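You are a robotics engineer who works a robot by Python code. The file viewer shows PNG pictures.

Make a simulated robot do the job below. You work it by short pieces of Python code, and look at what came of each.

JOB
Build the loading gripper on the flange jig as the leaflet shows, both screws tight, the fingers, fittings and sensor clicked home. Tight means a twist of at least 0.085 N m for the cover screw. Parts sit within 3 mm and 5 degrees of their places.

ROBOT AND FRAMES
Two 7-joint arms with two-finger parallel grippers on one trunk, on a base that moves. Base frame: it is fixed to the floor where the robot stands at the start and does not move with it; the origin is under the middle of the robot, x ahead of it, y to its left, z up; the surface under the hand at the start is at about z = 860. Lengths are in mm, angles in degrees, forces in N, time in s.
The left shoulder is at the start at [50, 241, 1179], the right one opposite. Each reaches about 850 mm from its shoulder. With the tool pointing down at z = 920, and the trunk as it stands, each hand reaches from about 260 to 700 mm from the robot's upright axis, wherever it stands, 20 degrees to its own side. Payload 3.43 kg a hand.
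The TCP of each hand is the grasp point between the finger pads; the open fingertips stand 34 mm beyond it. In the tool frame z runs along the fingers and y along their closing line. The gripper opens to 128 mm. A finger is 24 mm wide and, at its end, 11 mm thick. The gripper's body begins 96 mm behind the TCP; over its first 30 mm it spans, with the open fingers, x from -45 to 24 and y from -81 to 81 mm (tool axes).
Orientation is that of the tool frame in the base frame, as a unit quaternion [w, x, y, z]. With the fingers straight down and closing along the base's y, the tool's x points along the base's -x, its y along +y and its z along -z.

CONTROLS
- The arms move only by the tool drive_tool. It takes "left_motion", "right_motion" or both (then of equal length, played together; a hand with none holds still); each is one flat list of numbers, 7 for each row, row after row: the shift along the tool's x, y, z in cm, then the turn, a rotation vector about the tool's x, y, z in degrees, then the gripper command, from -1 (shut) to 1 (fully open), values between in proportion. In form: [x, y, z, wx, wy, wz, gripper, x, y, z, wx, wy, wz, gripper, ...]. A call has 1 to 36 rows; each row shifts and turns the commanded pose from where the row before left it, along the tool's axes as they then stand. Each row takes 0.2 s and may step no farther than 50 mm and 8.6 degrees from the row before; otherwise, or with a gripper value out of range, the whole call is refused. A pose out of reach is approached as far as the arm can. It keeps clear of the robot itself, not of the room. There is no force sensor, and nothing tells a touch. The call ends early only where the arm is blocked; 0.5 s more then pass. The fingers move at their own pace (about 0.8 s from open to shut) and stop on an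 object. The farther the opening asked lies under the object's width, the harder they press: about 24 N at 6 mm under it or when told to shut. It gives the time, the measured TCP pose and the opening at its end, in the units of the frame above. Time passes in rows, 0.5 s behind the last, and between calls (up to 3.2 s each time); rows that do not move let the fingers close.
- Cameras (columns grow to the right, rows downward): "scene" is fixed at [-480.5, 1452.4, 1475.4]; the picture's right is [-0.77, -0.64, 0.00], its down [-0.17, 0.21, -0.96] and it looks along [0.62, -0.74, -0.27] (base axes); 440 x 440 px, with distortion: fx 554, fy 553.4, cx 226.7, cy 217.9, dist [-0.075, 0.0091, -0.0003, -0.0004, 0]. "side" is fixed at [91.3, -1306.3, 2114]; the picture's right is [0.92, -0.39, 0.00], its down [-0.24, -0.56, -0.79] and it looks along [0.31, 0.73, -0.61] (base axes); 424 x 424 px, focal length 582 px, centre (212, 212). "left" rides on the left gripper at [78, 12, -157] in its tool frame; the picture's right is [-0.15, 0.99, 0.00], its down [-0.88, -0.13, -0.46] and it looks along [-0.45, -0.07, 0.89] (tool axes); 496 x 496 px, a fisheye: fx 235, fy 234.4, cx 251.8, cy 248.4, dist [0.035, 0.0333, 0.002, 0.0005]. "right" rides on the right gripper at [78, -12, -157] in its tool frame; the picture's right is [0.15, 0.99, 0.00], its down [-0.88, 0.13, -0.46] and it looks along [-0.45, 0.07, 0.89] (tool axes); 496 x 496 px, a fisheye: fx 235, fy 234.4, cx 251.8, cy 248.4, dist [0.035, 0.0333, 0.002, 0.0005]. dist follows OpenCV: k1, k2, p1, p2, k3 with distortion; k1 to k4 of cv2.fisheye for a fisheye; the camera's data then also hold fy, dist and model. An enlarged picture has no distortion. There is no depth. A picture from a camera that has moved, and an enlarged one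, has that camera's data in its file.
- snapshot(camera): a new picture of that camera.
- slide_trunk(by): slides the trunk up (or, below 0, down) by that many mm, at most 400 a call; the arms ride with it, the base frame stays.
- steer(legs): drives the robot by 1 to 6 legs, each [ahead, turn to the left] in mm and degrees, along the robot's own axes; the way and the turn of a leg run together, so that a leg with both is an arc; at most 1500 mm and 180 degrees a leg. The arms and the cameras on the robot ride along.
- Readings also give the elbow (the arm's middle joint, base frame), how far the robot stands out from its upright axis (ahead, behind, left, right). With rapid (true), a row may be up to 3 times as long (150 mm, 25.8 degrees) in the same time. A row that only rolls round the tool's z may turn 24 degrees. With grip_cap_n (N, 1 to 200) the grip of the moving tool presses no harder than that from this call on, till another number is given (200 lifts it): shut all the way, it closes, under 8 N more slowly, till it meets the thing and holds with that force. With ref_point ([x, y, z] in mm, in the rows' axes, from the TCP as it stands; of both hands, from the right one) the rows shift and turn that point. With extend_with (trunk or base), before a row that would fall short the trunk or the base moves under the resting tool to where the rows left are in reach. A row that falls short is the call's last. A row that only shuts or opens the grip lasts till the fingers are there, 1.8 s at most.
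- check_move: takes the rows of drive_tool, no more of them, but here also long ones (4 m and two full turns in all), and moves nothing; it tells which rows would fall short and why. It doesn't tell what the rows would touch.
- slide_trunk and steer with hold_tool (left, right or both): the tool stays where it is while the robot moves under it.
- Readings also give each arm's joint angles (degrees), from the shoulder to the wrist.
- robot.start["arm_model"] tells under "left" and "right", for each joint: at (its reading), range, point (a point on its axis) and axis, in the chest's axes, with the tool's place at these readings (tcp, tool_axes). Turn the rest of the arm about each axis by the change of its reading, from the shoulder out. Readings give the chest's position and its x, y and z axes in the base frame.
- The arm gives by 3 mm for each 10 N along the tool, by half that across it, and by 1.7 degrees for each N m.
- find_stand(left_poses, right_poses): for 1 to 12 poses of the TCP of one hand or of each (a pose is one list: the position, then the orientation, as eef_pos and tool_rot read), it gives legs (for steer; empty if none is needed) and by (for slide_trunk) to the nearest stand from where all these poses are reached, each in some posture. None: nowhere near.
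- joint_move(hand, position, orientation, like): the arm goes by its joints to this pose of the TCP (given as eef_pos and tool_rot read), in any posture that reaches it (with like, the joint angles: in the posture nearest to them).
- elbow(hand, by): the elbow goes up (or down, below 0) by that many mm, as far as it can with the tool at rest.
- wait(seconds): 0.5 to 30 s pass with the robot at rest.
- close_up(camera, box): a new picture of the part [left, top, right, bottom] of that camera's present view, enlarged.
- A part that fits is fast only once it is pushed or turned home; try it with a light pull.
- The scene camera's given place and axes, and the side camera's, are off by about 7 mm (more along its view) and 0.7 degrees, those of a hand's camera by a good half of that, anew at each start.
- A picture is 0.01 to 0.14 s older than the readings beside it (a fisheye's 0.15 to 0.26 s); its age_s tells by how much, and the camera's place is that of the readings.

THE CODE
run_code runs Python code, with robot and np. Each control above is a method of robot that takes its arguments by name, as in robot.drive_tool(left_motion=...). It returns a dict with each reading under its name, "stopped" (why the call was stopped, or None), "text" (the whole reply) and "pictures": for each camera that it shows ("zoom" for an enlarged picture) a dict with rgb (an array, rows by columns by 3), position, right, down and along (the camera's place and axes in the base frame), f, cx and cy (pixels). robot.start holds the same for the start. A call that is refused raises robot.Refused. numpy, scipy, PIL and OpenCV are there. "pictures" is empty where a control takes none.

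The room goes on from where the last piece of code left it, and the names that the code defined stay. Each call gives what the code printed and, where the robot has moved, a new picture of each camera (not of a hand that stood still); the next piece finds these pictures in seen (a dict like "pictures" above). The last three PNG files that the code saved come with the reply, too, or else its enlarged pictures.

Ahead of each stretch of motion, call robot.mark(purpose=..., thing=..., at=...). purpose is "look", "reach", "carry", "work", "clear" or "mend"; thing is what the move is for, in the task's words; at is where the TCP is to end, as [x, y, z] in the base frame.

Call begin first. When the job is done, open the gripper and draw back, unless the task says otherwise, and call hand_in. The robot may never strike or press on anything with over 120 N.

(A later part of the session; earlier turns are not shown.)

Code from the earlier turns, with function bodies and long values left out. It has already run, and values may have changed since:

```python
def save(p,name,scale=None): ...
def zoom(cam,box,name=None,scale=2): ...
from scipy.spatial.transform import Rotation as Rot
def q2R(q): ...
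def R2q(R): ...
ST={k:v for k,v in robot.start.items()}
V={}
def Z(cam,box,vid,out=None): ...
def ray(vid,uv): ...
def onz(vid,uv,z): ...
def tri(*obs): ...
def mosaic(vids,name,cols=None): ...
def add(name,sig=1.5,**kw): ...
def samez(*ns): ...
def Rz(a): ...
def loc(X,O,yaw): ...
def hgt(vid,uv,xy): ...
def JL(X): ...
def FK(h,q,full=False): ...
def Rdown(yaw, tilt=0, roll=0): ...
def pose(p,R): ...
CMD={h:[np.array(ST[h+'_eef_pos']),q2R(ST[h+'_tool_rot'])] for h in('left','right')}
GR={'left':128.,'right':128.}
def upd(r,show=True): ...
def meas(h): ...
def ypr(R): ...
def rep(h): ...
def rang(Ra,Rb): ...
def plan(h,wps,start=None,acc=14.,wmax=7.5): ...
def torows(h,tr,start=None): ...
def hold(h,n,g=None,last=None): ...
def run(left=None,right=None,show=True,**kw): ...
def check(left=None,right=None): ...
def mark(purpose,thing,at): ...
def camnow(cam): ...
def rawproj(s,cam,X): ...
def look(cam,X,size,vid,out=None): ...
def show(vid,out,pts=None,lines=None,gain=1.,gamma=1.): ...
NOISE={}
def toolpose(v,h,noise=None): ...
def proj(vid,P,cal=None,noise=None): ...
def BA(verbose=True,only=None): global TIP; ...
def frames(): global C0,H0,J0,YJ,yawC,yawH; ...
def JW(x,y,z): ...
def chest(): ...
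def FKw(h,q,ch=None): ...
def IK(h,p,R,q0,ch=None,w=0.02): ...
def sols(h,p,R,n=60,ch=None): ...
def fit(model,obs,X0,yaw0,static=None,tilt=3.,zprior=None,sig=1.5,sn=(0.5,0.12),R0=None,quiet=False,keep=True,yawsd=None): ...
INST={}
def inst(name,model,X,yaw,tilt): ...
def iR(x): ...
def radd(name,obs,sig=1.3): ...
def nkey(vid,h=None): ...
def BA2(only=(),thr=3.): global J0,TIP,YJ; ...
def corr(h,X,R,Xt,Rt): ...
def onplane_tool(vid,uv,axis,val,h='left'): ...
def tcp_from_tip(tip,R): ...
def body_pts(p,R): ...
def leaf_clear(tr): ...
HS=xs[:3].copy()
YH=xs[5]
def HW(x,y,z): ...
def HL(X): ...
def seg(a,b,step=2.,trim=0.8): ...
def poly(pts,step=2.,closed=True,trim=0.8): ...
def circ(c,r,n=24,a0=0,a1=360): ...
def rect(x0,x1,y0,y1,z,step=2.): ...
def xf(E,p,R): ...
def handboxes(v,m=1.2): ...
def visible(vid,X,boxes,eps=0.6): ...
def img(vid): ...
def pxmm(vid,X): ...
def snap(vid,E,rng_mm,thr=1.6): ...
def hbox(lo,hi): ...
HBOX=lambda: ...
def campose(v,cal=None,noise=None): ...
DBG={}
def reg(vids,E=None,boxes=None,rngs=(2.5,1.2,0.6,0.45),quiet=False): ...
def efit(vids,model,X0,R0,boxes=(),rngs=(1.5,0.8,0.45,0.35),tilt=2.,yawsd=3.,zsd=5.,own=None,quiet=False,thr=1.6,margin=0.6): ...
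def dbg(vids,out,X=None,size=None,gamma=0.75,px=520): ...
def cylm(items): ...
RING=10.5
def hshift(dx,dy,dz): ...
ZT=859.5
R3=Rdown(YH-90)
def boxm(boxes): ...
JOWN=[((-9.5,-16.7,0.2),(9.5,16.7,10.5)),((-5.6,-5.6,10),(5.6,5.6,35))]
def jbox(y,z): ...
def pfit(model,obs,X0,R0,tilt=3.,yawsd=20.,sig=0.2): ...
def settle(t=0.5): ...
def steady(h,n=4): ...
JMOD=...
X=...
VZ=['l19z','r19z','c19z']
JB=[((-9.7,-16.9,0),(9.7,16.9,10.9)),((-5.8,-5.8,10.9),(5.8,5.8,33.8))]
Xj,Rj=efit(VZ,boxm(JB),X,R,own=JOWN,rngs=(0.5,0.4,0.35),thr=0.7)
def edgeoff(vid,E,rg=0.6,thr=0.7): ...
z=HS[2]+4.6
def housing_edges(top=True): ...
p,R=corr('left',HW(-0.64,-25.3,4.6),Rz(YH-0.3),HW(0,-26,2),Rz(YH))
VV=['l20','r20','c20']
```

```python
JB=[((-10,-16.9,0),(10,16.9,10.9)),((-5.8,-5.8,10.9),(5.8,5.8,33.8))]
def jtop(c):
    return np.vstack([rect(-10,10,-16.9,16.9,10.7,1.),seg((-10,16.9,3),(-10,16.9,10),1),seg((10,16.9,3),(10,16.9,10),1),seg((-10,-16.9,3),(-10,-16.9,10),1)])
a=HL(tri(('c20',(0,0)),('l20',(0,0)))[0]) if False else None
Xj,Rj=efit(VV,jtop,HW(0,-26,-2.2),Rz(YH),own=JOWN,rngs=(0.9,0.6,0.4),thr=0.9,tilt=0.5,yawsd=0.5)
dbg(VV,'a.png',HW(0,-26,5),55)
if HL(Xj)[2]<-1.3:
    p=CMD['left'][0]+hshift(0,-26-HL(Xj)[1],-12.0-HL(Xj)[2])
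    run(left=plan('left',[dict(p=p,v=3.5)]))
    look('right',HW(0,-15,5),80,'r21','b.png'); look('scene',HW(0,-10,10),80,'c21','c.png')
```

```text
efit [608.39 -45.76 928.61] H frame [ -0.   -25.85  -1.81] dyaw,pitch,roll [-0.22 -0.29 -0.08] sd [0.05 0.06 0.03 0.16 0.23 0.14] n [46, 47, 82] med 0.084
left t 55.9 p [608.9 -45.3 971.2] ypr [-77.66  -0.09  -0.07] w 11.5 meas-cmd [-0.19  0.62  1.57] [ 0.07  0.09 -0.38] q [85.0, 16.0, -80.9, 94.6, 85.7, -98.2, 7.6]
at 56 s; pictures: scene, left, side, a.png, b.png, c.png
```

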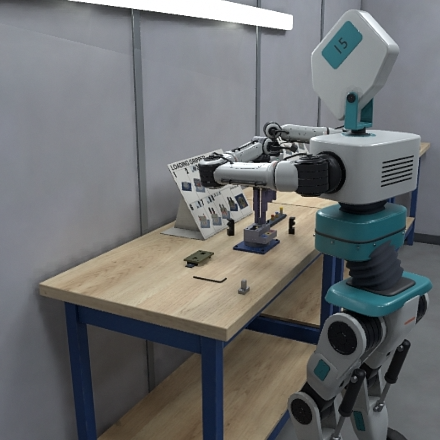

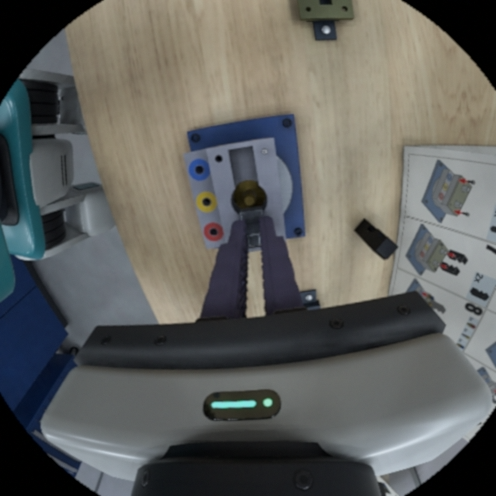

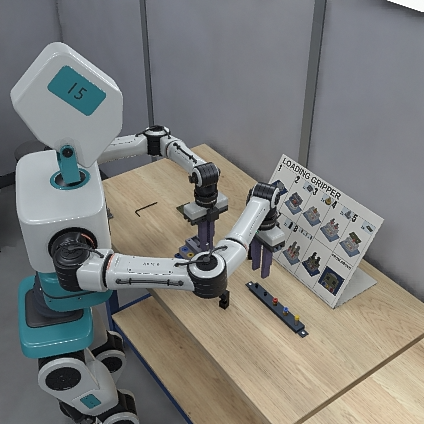

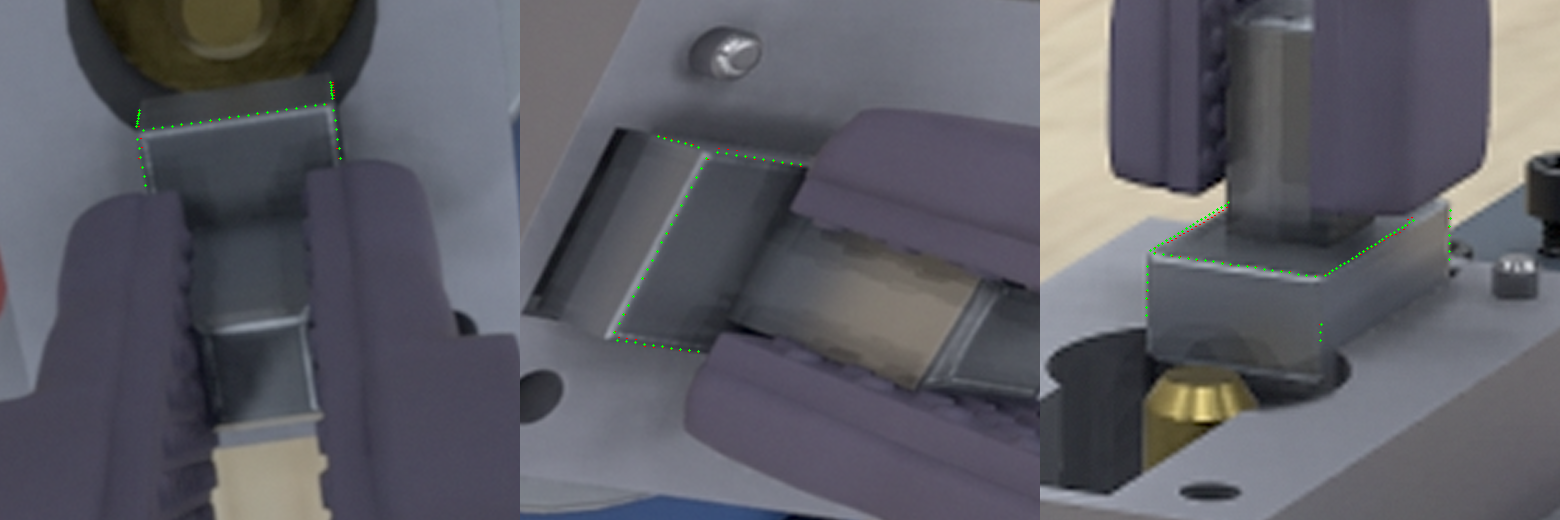

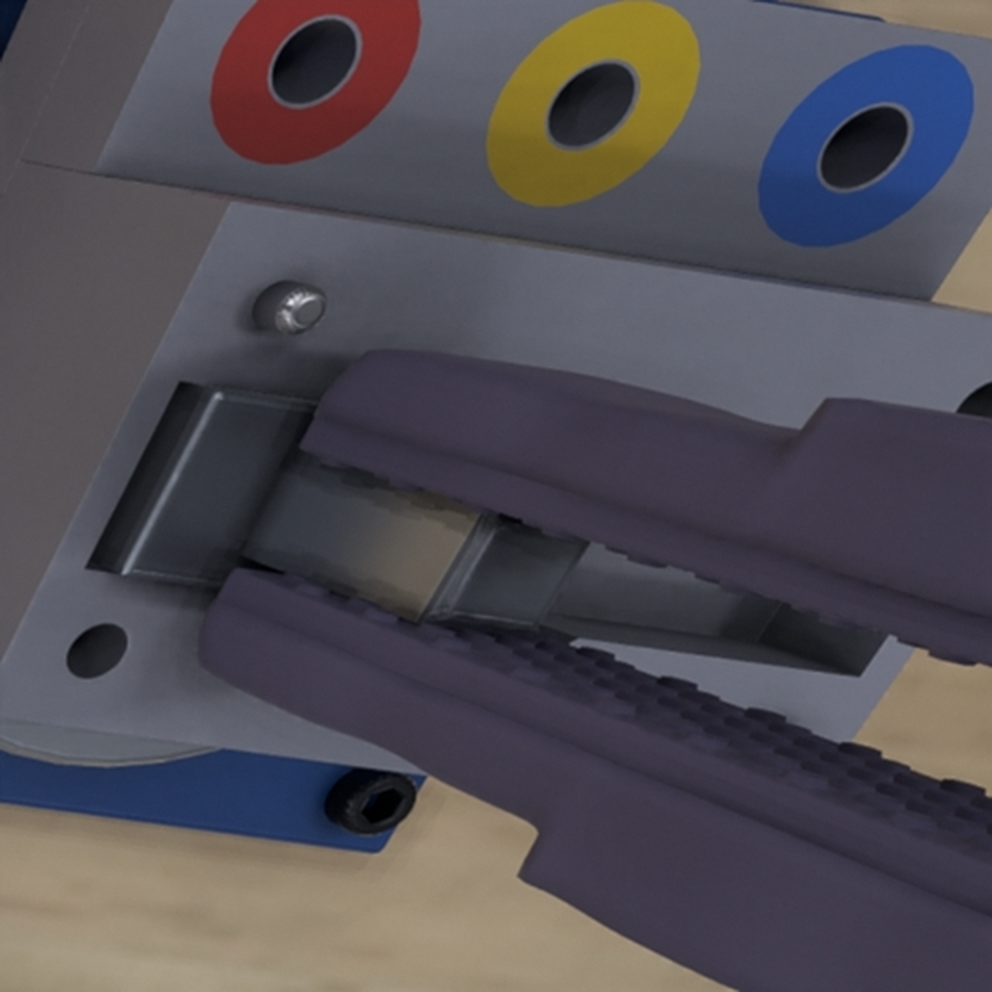

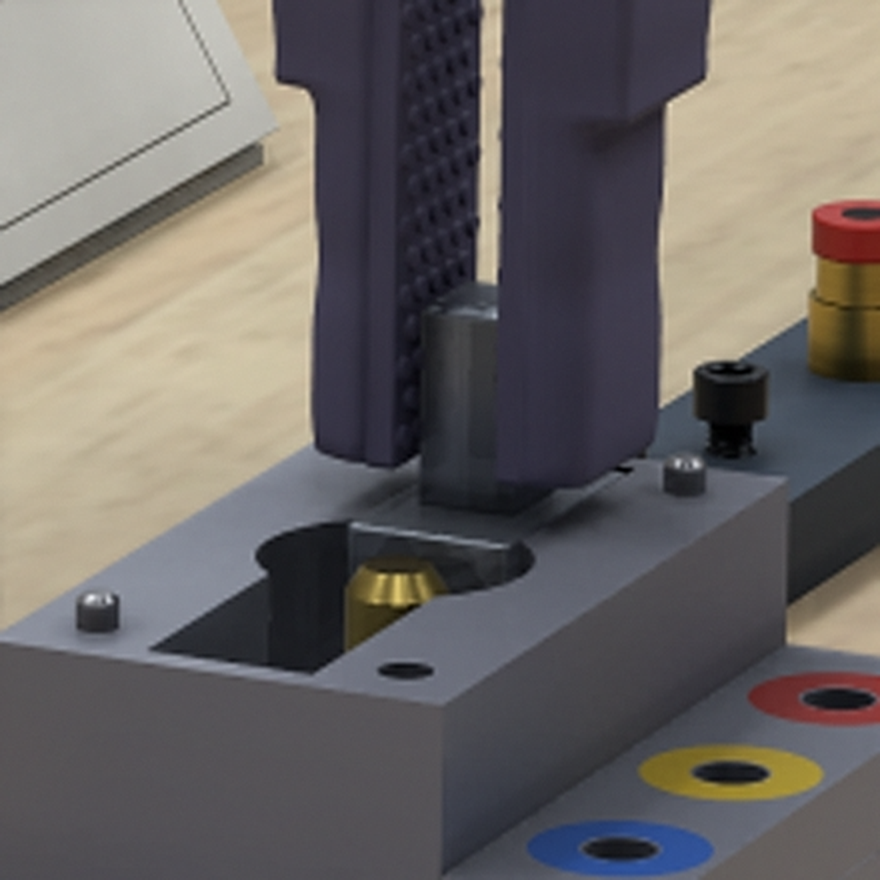

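```python
p0=CMD['left'][0]; mark('clear','jaw',p0+[0,0,45])
tl=hold('left',3,g=32); GR['left']=32.
tl+=plan('left',[dict(p=p0+[0,0,45],v=22)]); run(left=tl)
mark('reach','jaw',[590,115,1015])
r=robot.steer(legs=[[0,20.5]],hold_tool='right'); upd(r); print(r['text'])
for h in CMD: CMD[h]=list(meas(h))
look('left',[392,326,878],90,'l22','a.png'); look('right',HW(0,-5,5),110,'r22','b.png'); look('scene',HW(0,0,10),100,'c22','c.png')
```

```text
left t 58.2 p [ 608.   -44.9 1014.9] ypr [-77.25  -0.     0.  ] w 32.3 meas-cmd [-1.09  1.02  0.27] [0.   0.   0.03] q [88.7, 15.4, -77.4, 93.7, 89.5, -102.4, 8.3]
time_s: 61.9
left_eef_pos: [592.1, 110.2, 1015.2]
left_tool_rot: [0.0, 0.476, 0.879, 0.0]
left_grip_width: 32.3
left_joint angles: [88.4, 15.4, -77.1, 93.7, 89.3, -102.5, 8.0]
left_elbow: [448.5, 365.3, 1185.8]
right_eef_pos: [696.3, -235.8, 1000.4]
right_tool_rot: [0.0, -0.109, 0.994, 0.001]
right_grip_width: 30.0
right_joint angles: [90.6, 62.0, -82.4, 100.3, -88.2, 98.0, -140.9]
right_elbow: [496.1, -450.9, 1194.2]
trunk travel left (down, up): [-361.0, 40.0]
robot x, y, heading: [174.7, -10.8, 13.1]
stands out: [506.0, 280.0, 364.0, 570.0]
chest position: [175.2, -10.6, 1189.9]
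chest axes: [[0.9737, 0.2277, 0.0], [-0.2277, 0.9737, 0.0001], [0.0001, -0.0001, 1.0]]
at 62 s; pictures: scene, left, side, a.png, b.png, c.png
```

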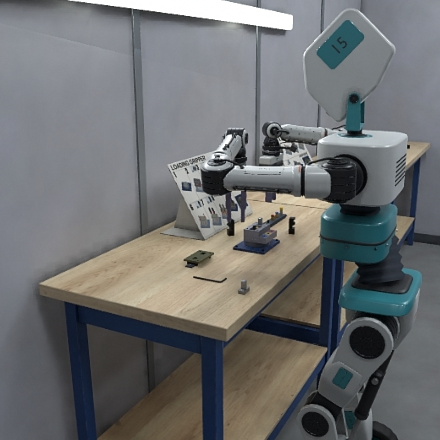

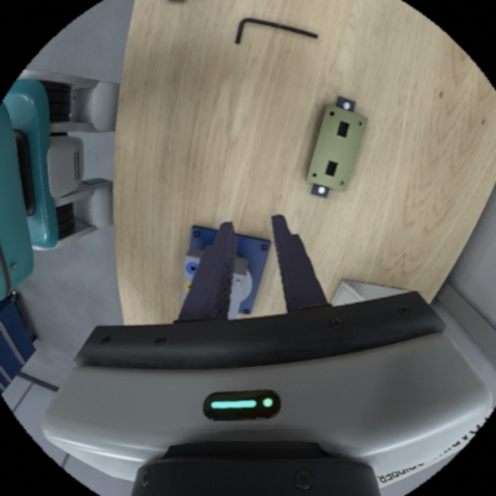

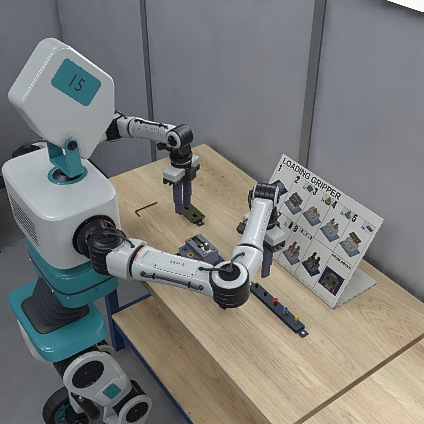

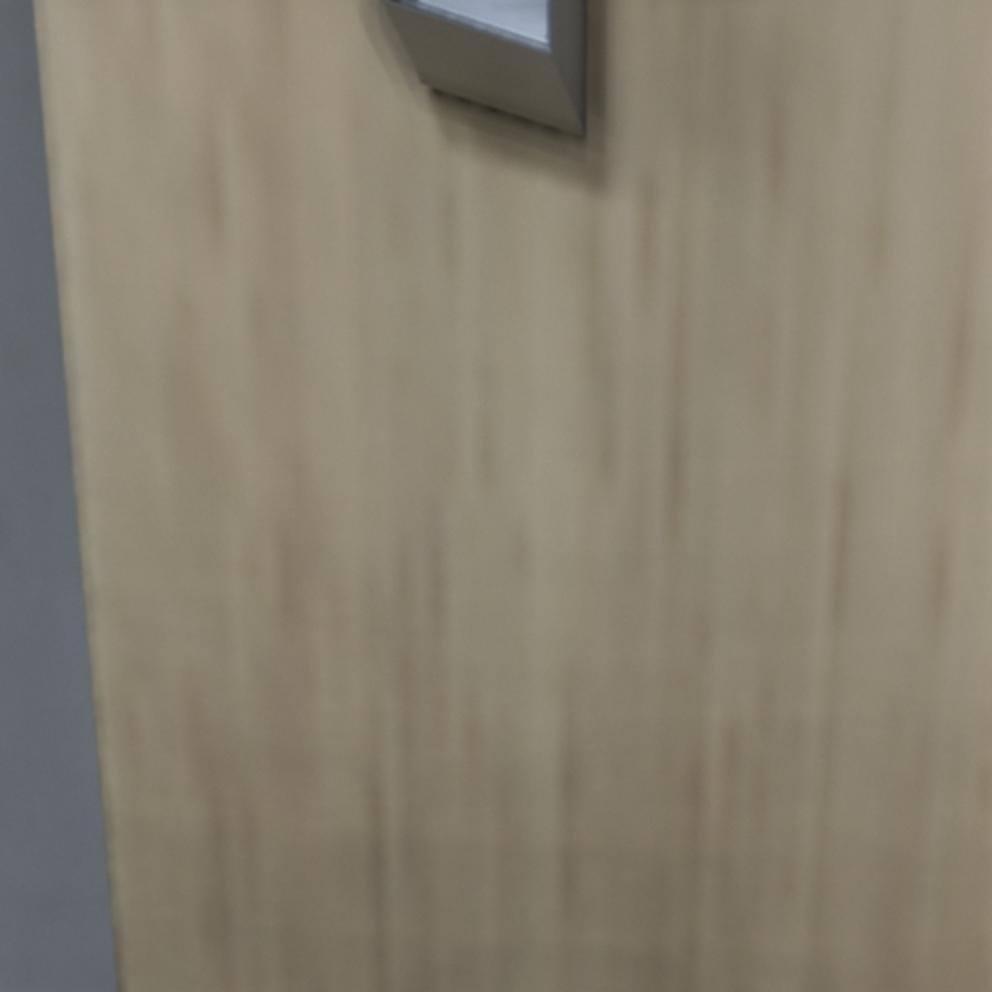

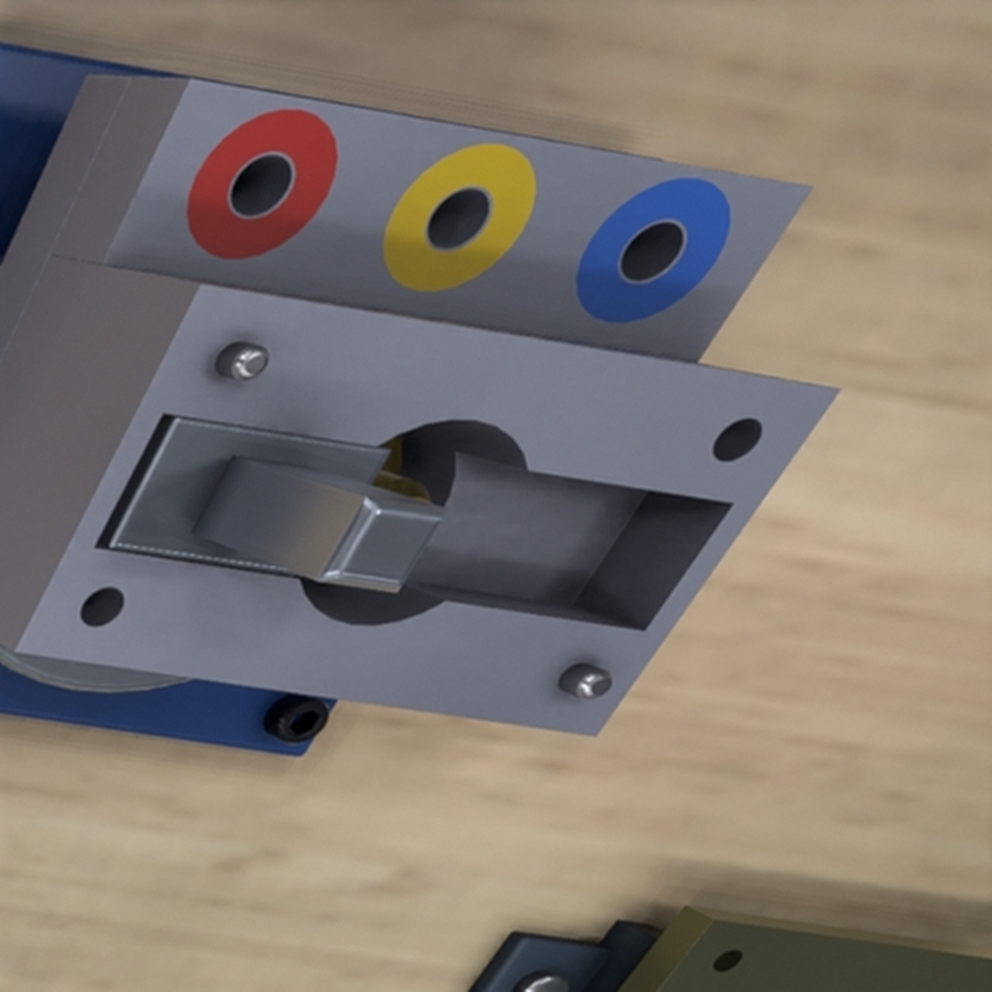

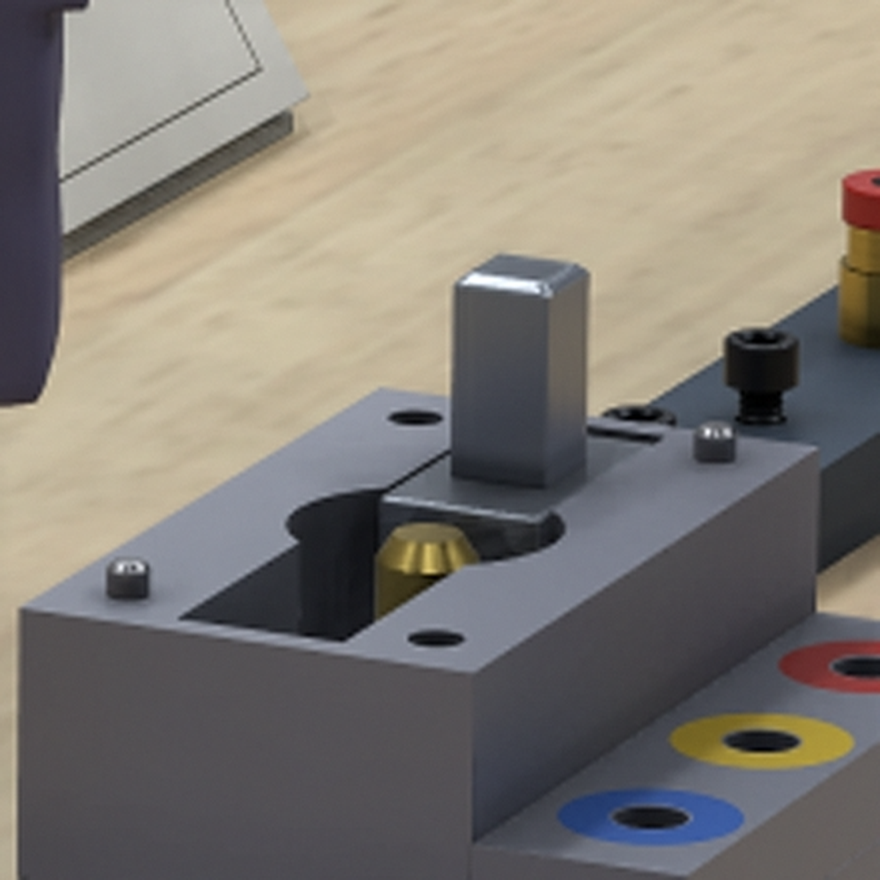

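```python
reg('r22',boxes=HBOX()+jbox(-26,-12)); reg('c22',boxes=HBOX()+jbox(-26,-12)); print('post top',HL(tri(('r22',(392,546)),('c22',(523,267)))[0]))
JMOD=dict(a=(-10,16.9,10.8),b=(10,16.9,10.8),a0=(-10,16.9,0),b0=(10,16.9,0),c=(-10,-16.9,10.8),d=(10,-16.9,10.8),c0=(-10,-16.9,0),d0=(10,-16.9,0),t=(0,0,35.4))
X1,R1=pfit(JMOD,dict(c12k=dict(b=(272,574),a=(470,612),c=(621,482),b0=(271,683),a0=(469,720),t=(445,278)),l_all=dict(c=(352,152),a=(447,112),b=(466,172),d=(372,209),t=(416,176)),s_j1=dict(c=(343,391),d=(402,370),t=(333,283))),np.array([392,326,ZT]),Rz(13),tilt=0.05)
y1=Rot.from_matrix(R1).as_euler('ZYX',degrees=True)[0]; print(y1)
R4=Rdown(y1-90); gJ=tcp_from_tip([X1[0],X1[1],878],R4)
tl=plan('left',[dict(p=gJ+[25,-25,60],R=Rdown(y1-88),r=45),dict(p=gJ+[0,0,28],R=R4,v=25,r=10),dict(p=gJ,v=12)])
r=check(left=tl)
if 'every row' in r['text']:
    mark('reach','jaw',gJ); run(left=tl)
    look('left',[X1[0],X1[1],880],70,'l23','a.png')
```

```text
reg ['r22'] [ 0.64  1.71  0.85 -0.13 -0.02  0.19] n 412 med mm 0.075
reg ['c22'] [-0.18  0.06  0.07  0.   -0.   -0.  ] n 343 med mm 0.043
post top [ -0.32 -26.23  24.17]
pfit [392.11 326.71 859.46] H frame [-131.11  384.43  -70.96] dyaw,pitch,roll [0.58 0.01 0.  ] res mm [0.03, -0.0, 0.07, 0.02, 0.11, -0.01, 0.08, -0.0, 0.09, 0.16, 0.47, 0.12, -0.18, 0.41, 0.46, 0.37, 0.4, 0.16, -0.03, 0.68, 0.02, -0.62, -0.85, 0.34, -0.02, -0.88, 0.2, -0.12]
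13.00174900942356
13 rows: every row is in reach
left t 65.0 p [392.2 325.4 912.7] ypr [-77.18  -0.16   0.02] w 32.3 meas-cmd [ 0.09 -1.31  0.7 ] [ 0.16  0.02 -0.18] q [70.8, 76.3, -79.2, 140.3, 81.2, -88.6, -26.7]
at 65 s; pictures: scene, left, side, a.png
```

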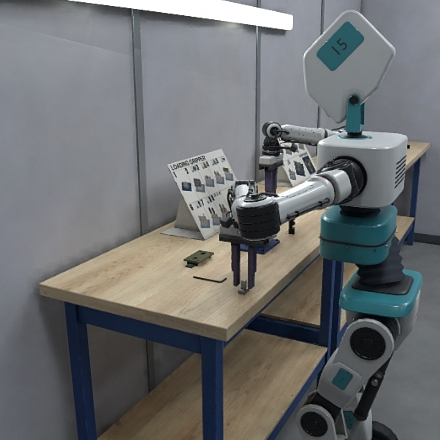

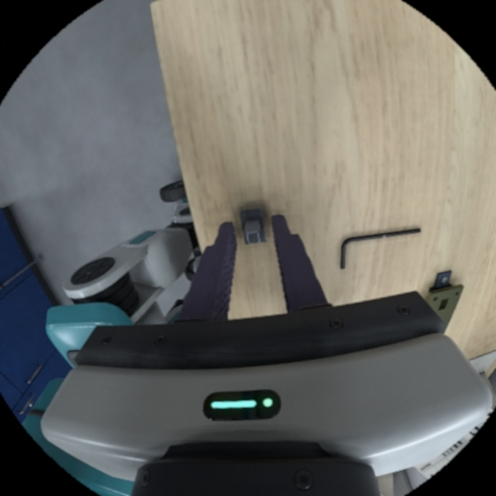

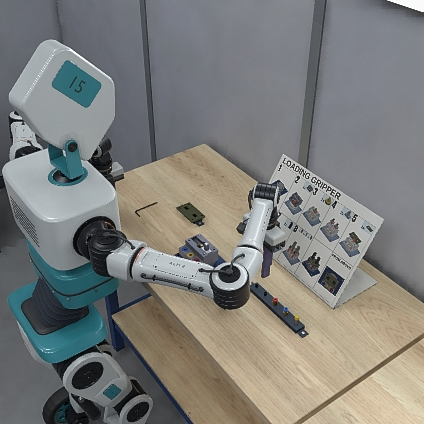

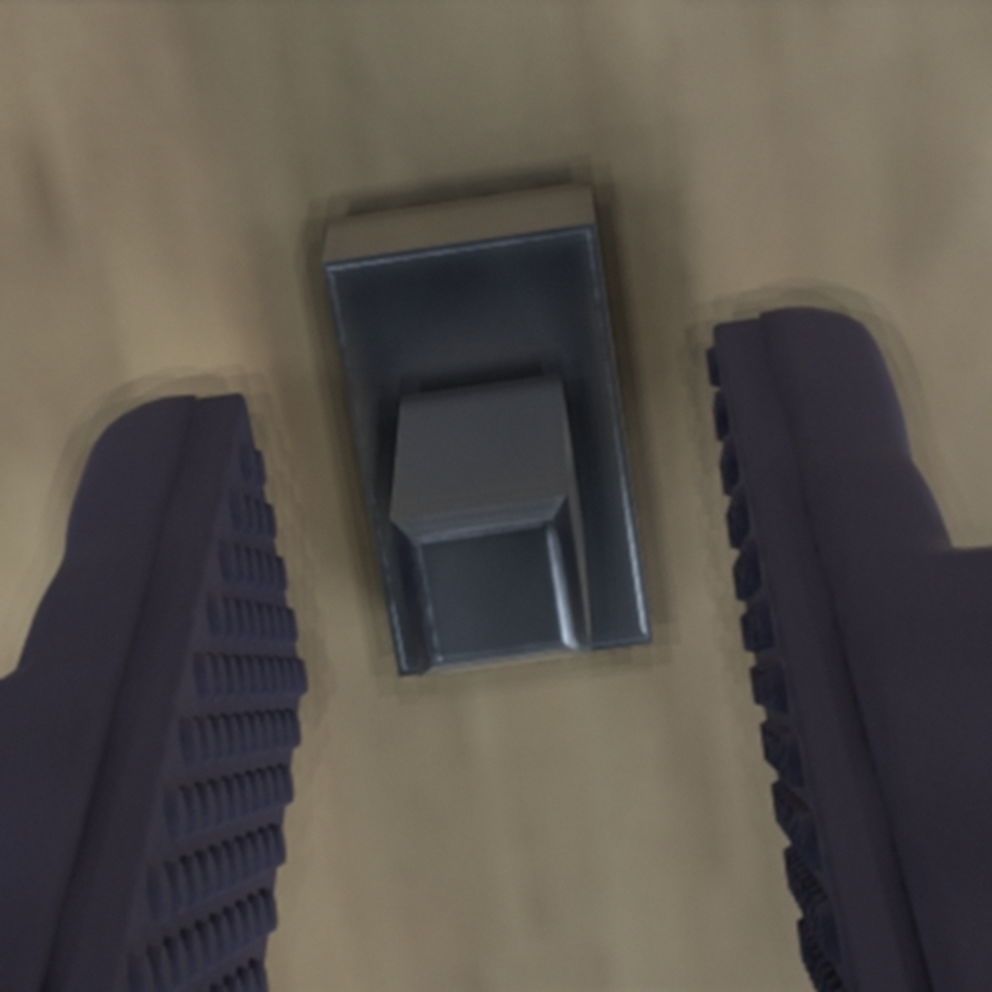

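```python
look('left',[530,315,862],130,'l23k')
tp,tR=toolpose(V['l23'],'left'); cs=np.array([(onz('l23',uv,870.2)-tp)@tR for uv in[(322,265),(598,224),(651,642),(398,677)]]); print(cs.mean(0))
offJ=np.array([cs.mean(0)[0],0,912.5-ZT])
mark('reach','jaw',CMD['left'][0]); run(left=hold('left',1,g=0))
tgt=HW(0,26,3.8)-R3@offJ; p0=CMD['left'][0]
tl=plan('left',[dict(p=p0+[0,0,10],v=8,r=4),dict(p=p0+[22,-30,70],v=28,r=30),dict(p=tgt+[-10,25,24],R=R3,v=38,r=25),dict(p=tgt+[0,0,10],v=20,r=6),dict(p=tgt,v=5)],acc=10)
r=check(left=tl)
def trio(tag,X,size=55,boxes=None,cams=('left','right','scene'),E=None,wide=None):
    out=[]
    for c in cams:
        k=dict(left='l',right='r',scene='c',side='s')[c]
        look(c,HW(-8,0,0),wide or 125,k+tag); reg(k+tag,E=E,boxes=boxes,quiet=False); look(c,X,size,k+tag+'z'); out.append(k+tag+'z')
    return out
if 'every row' in r['text'] and 8<ST['left_grip_width']<14:
    mark('carry','jaw',tgt); run(left=tl); steady('left')
    VZ=trio('24',HW(0,26,15),58,HBOX()+jbox(-26,-12)+jbox(26,4))
    for v,n in zip(VZ,'abc'): show(v,n+'.png')
```

```text
[ 0.62 -0.09 42.5 ]
left t 65.9 p [392.3 325.4 912.6] ypr [-77.18  -0.16   0.02] w 11.3 meas-cmd [ 0.19 -1.31  0.6 ] [ 0.16  0.02 -0.18] q [70.8, 76.3, -79.2, 140.3, 81.2, -88.6, -26.6]
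18 rows: every row is in reach
left t 69.8 p [597.5   1.7 986.9] ypr [-77.66  -0.02  -0.16] w 11.3 meas-cmd [ 0.12 -2.57 -0.32] [-0.02  0.16 -0.08] q [88.8, -2.0, -82.5, 81.2, 87.9, -97.3, -7.8]
steady after 2 [ 597.5    1.8  986.5  173.5  -11.4 1188.9 -360.    41. ]
reg ['l24'] [-0.07 -0.82 -0.11  0.   -0.02 -0.22] n 206 med mm 0.064
reg ['r24'] [ 0.23 -0.29  1.29 -0.07  0.04 -0.01] n 372 med mm 0.104
reg ['c24'] [-2.43  3.18  1.25  0.   -0.   -0.  ] n 386 med mm 0.07
at 71 s; pictures: scene, left, side, a.png, b.png, c.png
```

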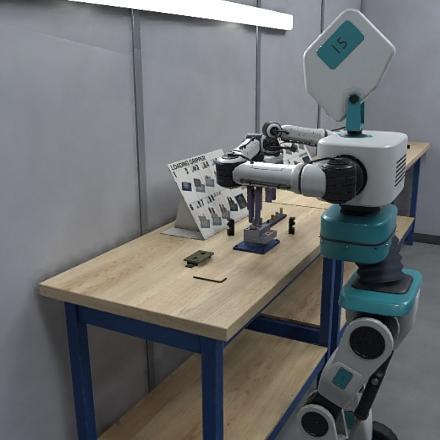

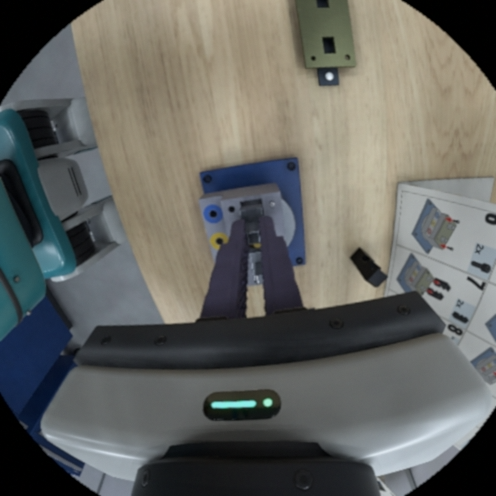

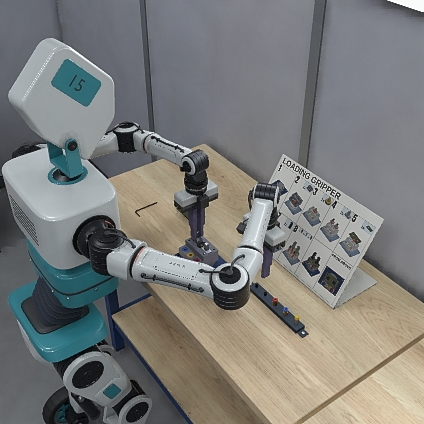

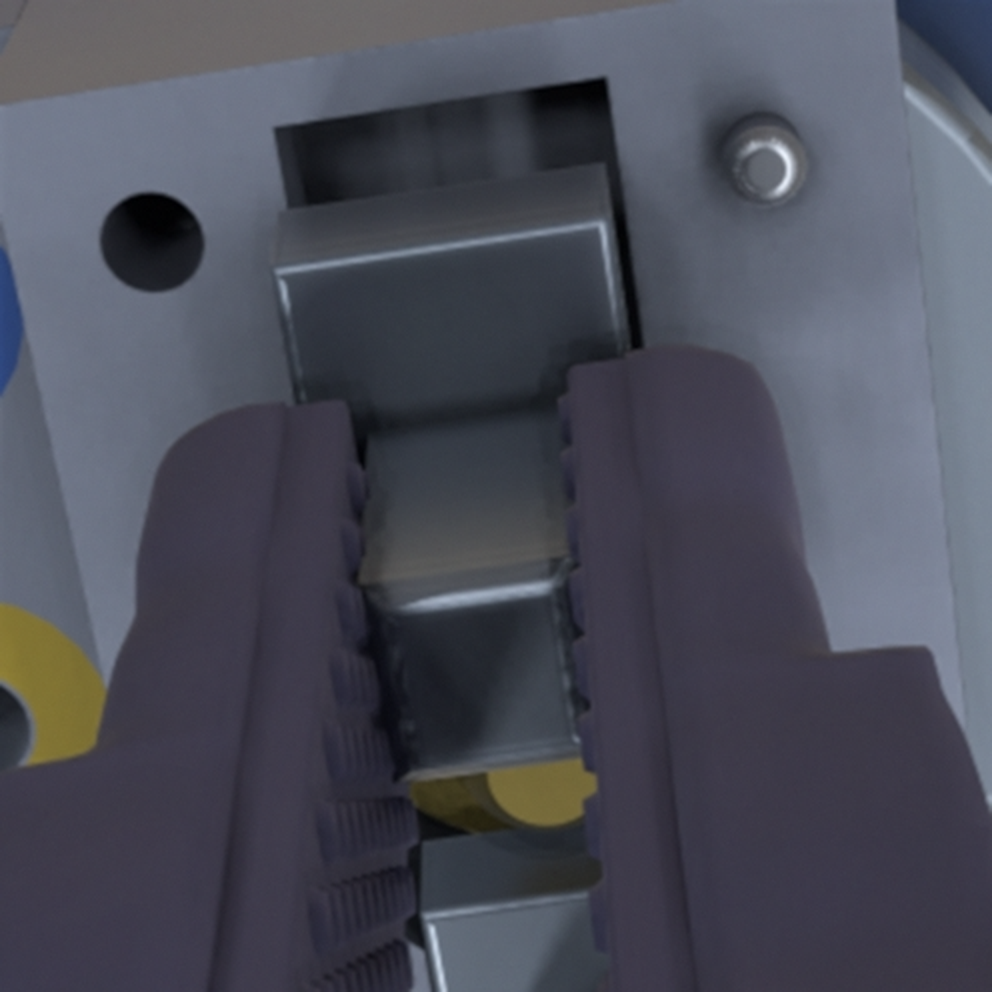

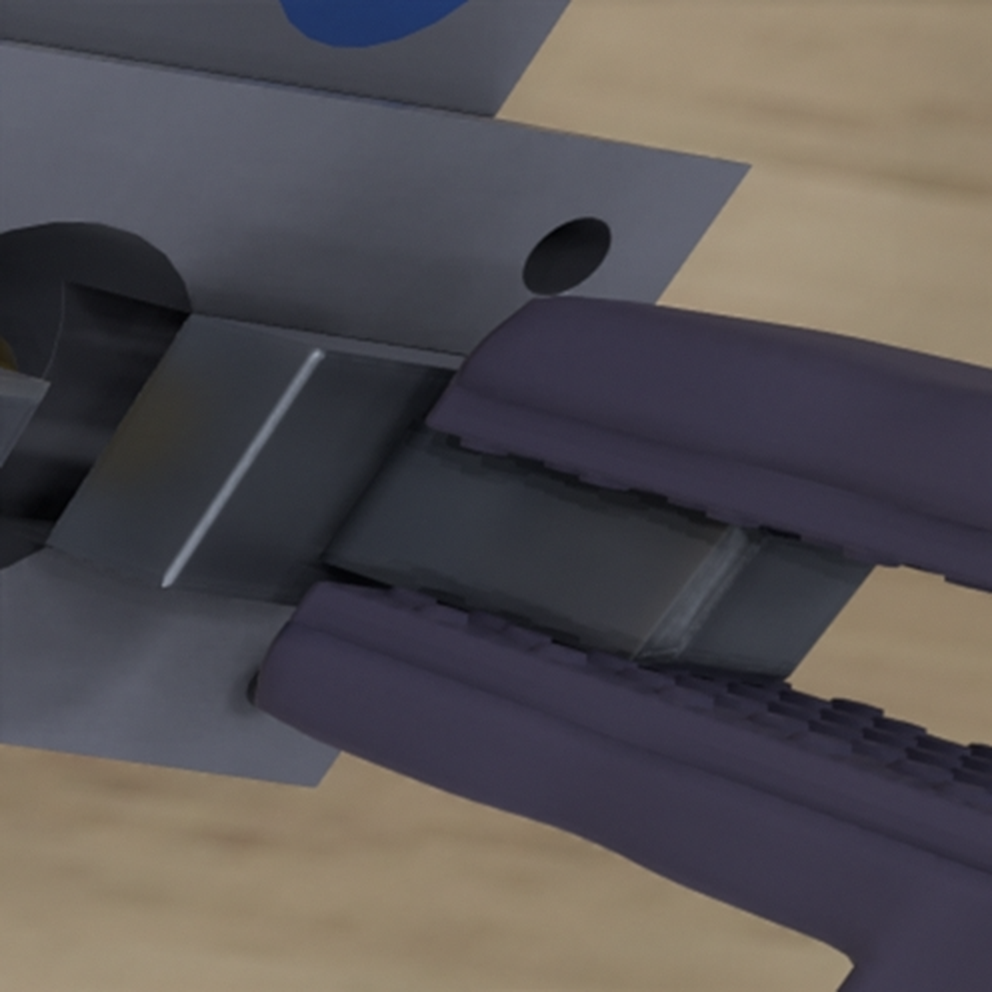

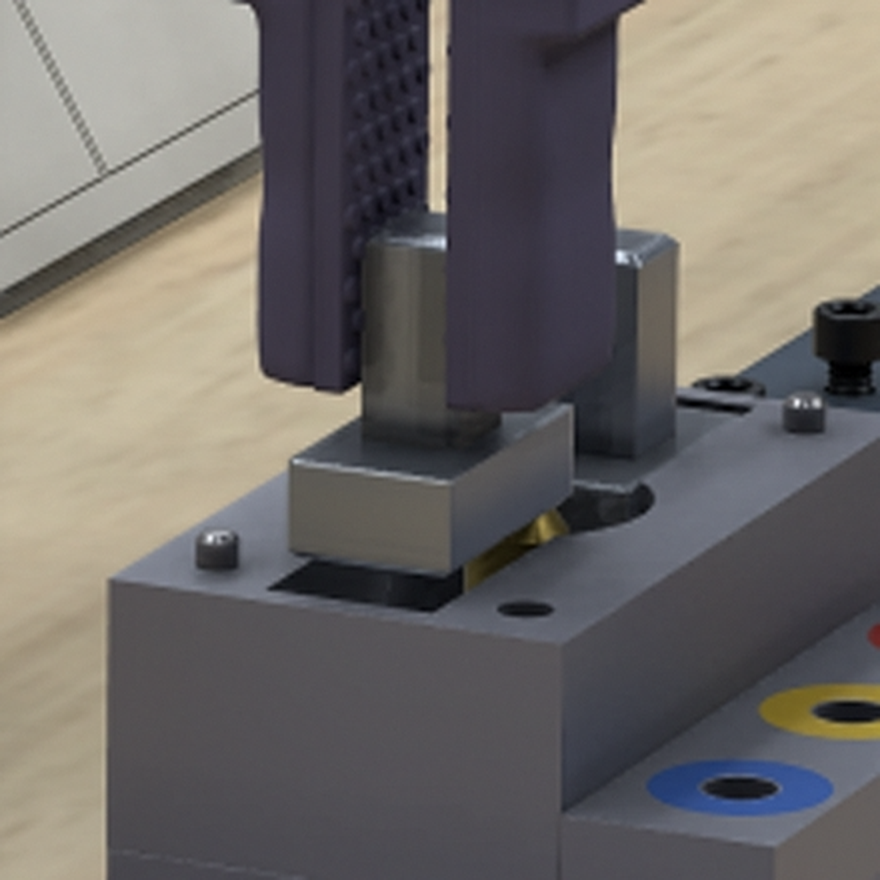

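```python
NOISE[nkey('c24')]=np.array([-0.16,0.05,0.07,0,0,0])
X,R=pfit(JMOD,dict(l24z=dict(a=(271,270),b=(611,219),a0=(279,212),b0=(605,161)),r24z=dict(c=(325,349),d=(163,587),c0=(192,313),d0=(47,545)),c24z=dict(b=(289,458),a=(452,481),b0=(289,552),a0=(451,575),c=(573,404),c0=(573,497))),HW(0,26,4),Rz(YH),tilt=0.7)
z=X[2]
for v,uv,dz in [('l24z',(279,212),0),('l24z',(605,161),0),('l24z',(271,270),10.8),('l24z',(611,219),10.8),('r24z',(192,313),0),('r24z',(47,545),0),('r24z',(325,349),10.8),('r24z',(163,587),10.8),('l24z',(274,128),HS[2]-z),('l24z',(607,77),HS[2]-z)]: print(v,HL(onz(v,uv,z+dz)))
```

```text
pfit [596.9    3.71 934.03] H frame [-0.59 24.94  3.61] dyaw,pitch,roll [-0.17  0.22 -0.22] res mm [-0.13, -0.16, -0.05, -0.15, -0.05, 0.01, -0.07, 0.14, -0.24, -0.04, 0.18, -0.02, -0.07, 0.01, -0.13, -0.17, -0.05, 0.09, -0.12, -0.0, -0.09, -0.14, -0.08, -0.19, 0.06, 0.01, -0.03, -0.21]
l24z [-10.48  41.88   3.61]
l24z [ 9.55 41.96  3.61]
l24z [-10.4   41.75  14.41]
l24z [ 9.53 41.73 14.41]
r24z [-10.65   8.24   3.61]
r24z [9.51 8.27 3.61]
r24z [-10.58   8.47  14.41]
r24z [ 9.45  7.92 14.41]
l24z [-10.22  46.07   0.  ]
l24z [10.35 46.05  0.  ]
at 71 s; pictures: none, as the robot has not moved
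```

```python
p,R=corr('left',HW(-0.58,25.0,3.6),Rz(YH-0.15),HW(0,26,1.8),Rz(YH))
run(left=plan('left',[dict(p=p,R=R,v=1.2,r=0),dict(p=p+[0,0,-4.8],v=1.5)]))
VZ=trio('25',HW(0,26,10),58,HBOX()+jbox(-26,-12)+jbox(26,-3)); NOISE[nkey('c25')]=np.array([-0.16,0.05,0.07,0,0,0])
Xj,Rj=efit(VZ,jtop,HW(0,26,-2.2),Rz(YH),own=JOWN,rngs=(1.2,0.8,0.6,0.4),thr=0.7,tilt=0.5,yawsd=0.5)
dbg(VZ,'a.png',HW(0,26,5),55)
```

```text
left t 72.2 p [597.2   4.3 981. ] ypr [-77.66   0.14  -0.18] w 11.3 meas-cmd [-0.53 -1.07  0.38] [-0.18  0.14 -0.23] q [88.2, -1.7, -82.9, 81.4, 87.4, -96.8, -7.9]
reg ['l25'] [-0.14 -0.24  0.46 -0.05 -0.02 -0.16] n 196 med mm 0.065
reg ['r25'] [ 0.18 -0.34  1.29 -0.08  0.05 -0.01] n 364 med mm 0.097
reg ['c25'] [-2.41  3.15  1.24  0.    0.   -0.  ] n 373 med mm 0.074
efit [597.3    4.59 928.84] H frame [-0.01 25.7  -1.58] dyaw,pitch,roll [-0.2   0.32 -1.05] sd [0.05 0.06 0.03 0.14 0.21 0.11] n [59, 51, 97] med 0.097
at 72 s; pictures: scene, left, side, a.png
```

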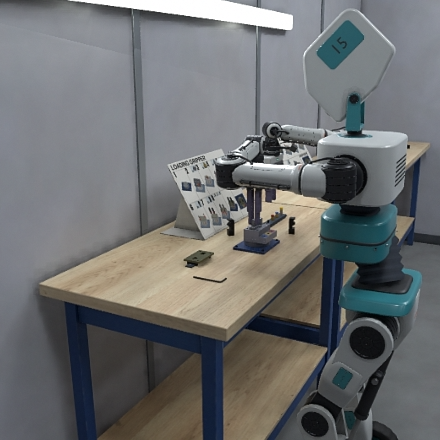

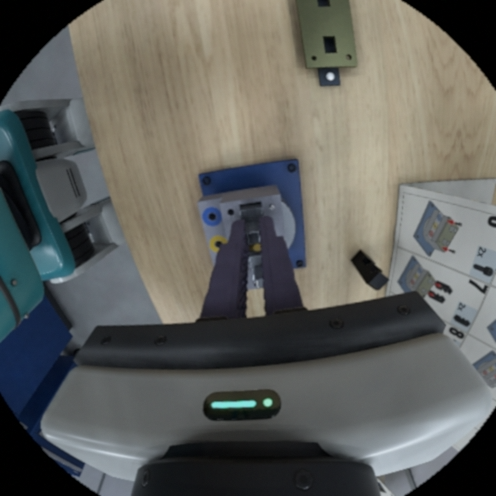

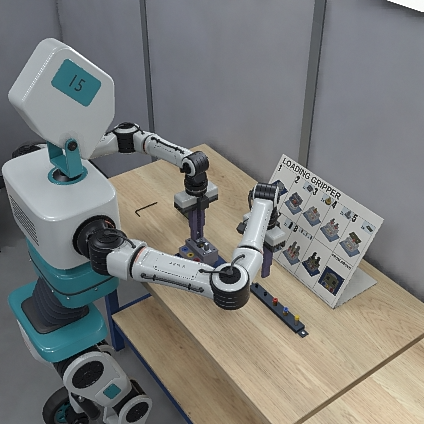

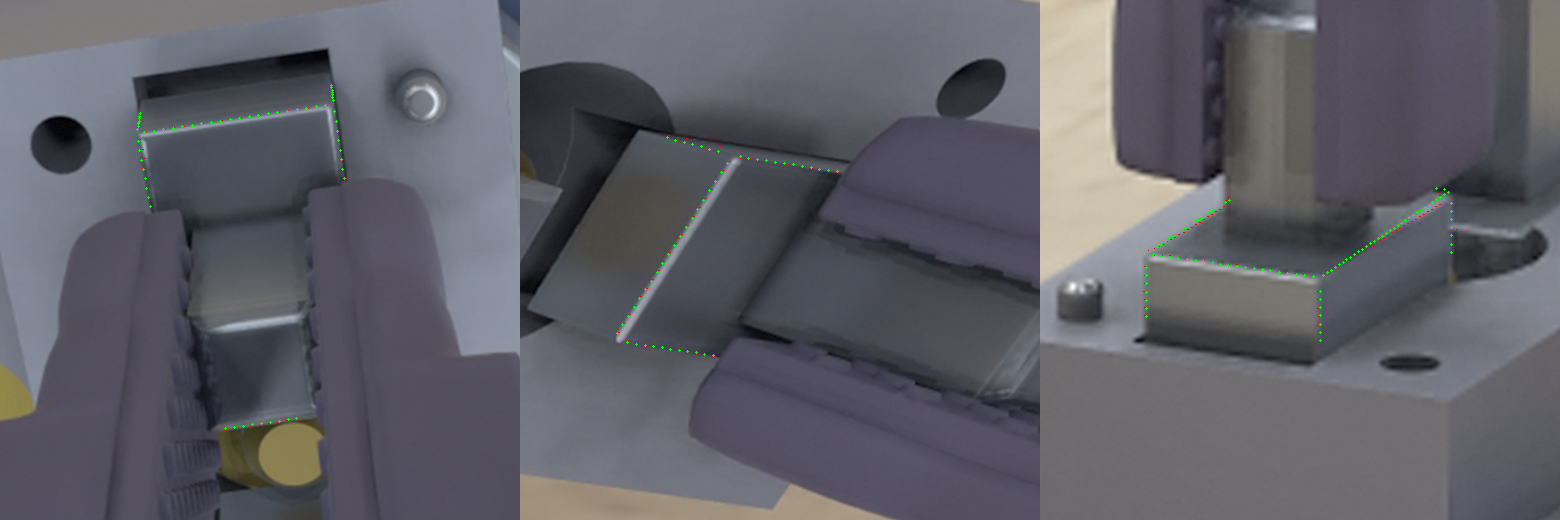

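```python
p=CMD['left'][0]+hshift(0,0.2,-9.0); run(left=plan('left',[dict(p=p,v=3.5)]))
xc=INST['c0']['x']; C0=xc[:3].copy(); yawC=xc[5]
R5=Rdown(yawC-90); gC=tcp_from_tip([C0[0],C0[1],C0[2]-5.2],R5)
tl=hold('left',3,g=30); GR['left']=30.
t2=plan('left',[dict(p=p+[0,0,36],v=20,r=12),dict(p=JW(60,130,995),g=78,r=50),dict(p=gC+[0,0,25],R=R5,v=32,r=15),dict(p=gC,v=10)])
GR['left']=0.
print(leaf_clear(t2)); r=check(left=tl+t2)
if 'every row' in r['text']:
    mark('clear','jaw',p); run(left=tl,show=False); mark('reach','cover',gC); run(left=t2)
    look('left',C0,140,'l26','a.png'); look('scene',C0,120,'c26','b.png'); look('right',HW(-5,0,5),120,'r26','c.png'); look('scene',HW(-5,0,5),120,'c26h')
```

```text
left t 73.0 p [597.9   3.9 971.1] ypr [-77.66  -0.02  -0.16] w 11.3 meas-cmd [ 0.21 -1.67 -0.52] [-0.02  0.16 -0.23] q [87.4, -1.7, -83.5, 81.5, 86.6, -96.1, -8.0]
159.2
16 rows: every row is in reach
left t 77.0 p [658.8 216.  905.6] ypr [-77.75   0.16  -0.02] w 78.4 meas-cmd [ 0.3  -1.2   0.14] [-0.16 -0.02 -0.04] q [80.0, 23.8, -83.2, 80.0, 80.7, -91.0, -35.3]
at 77 s; pictures: scene, left, side, a.png, b.png, c.png
```

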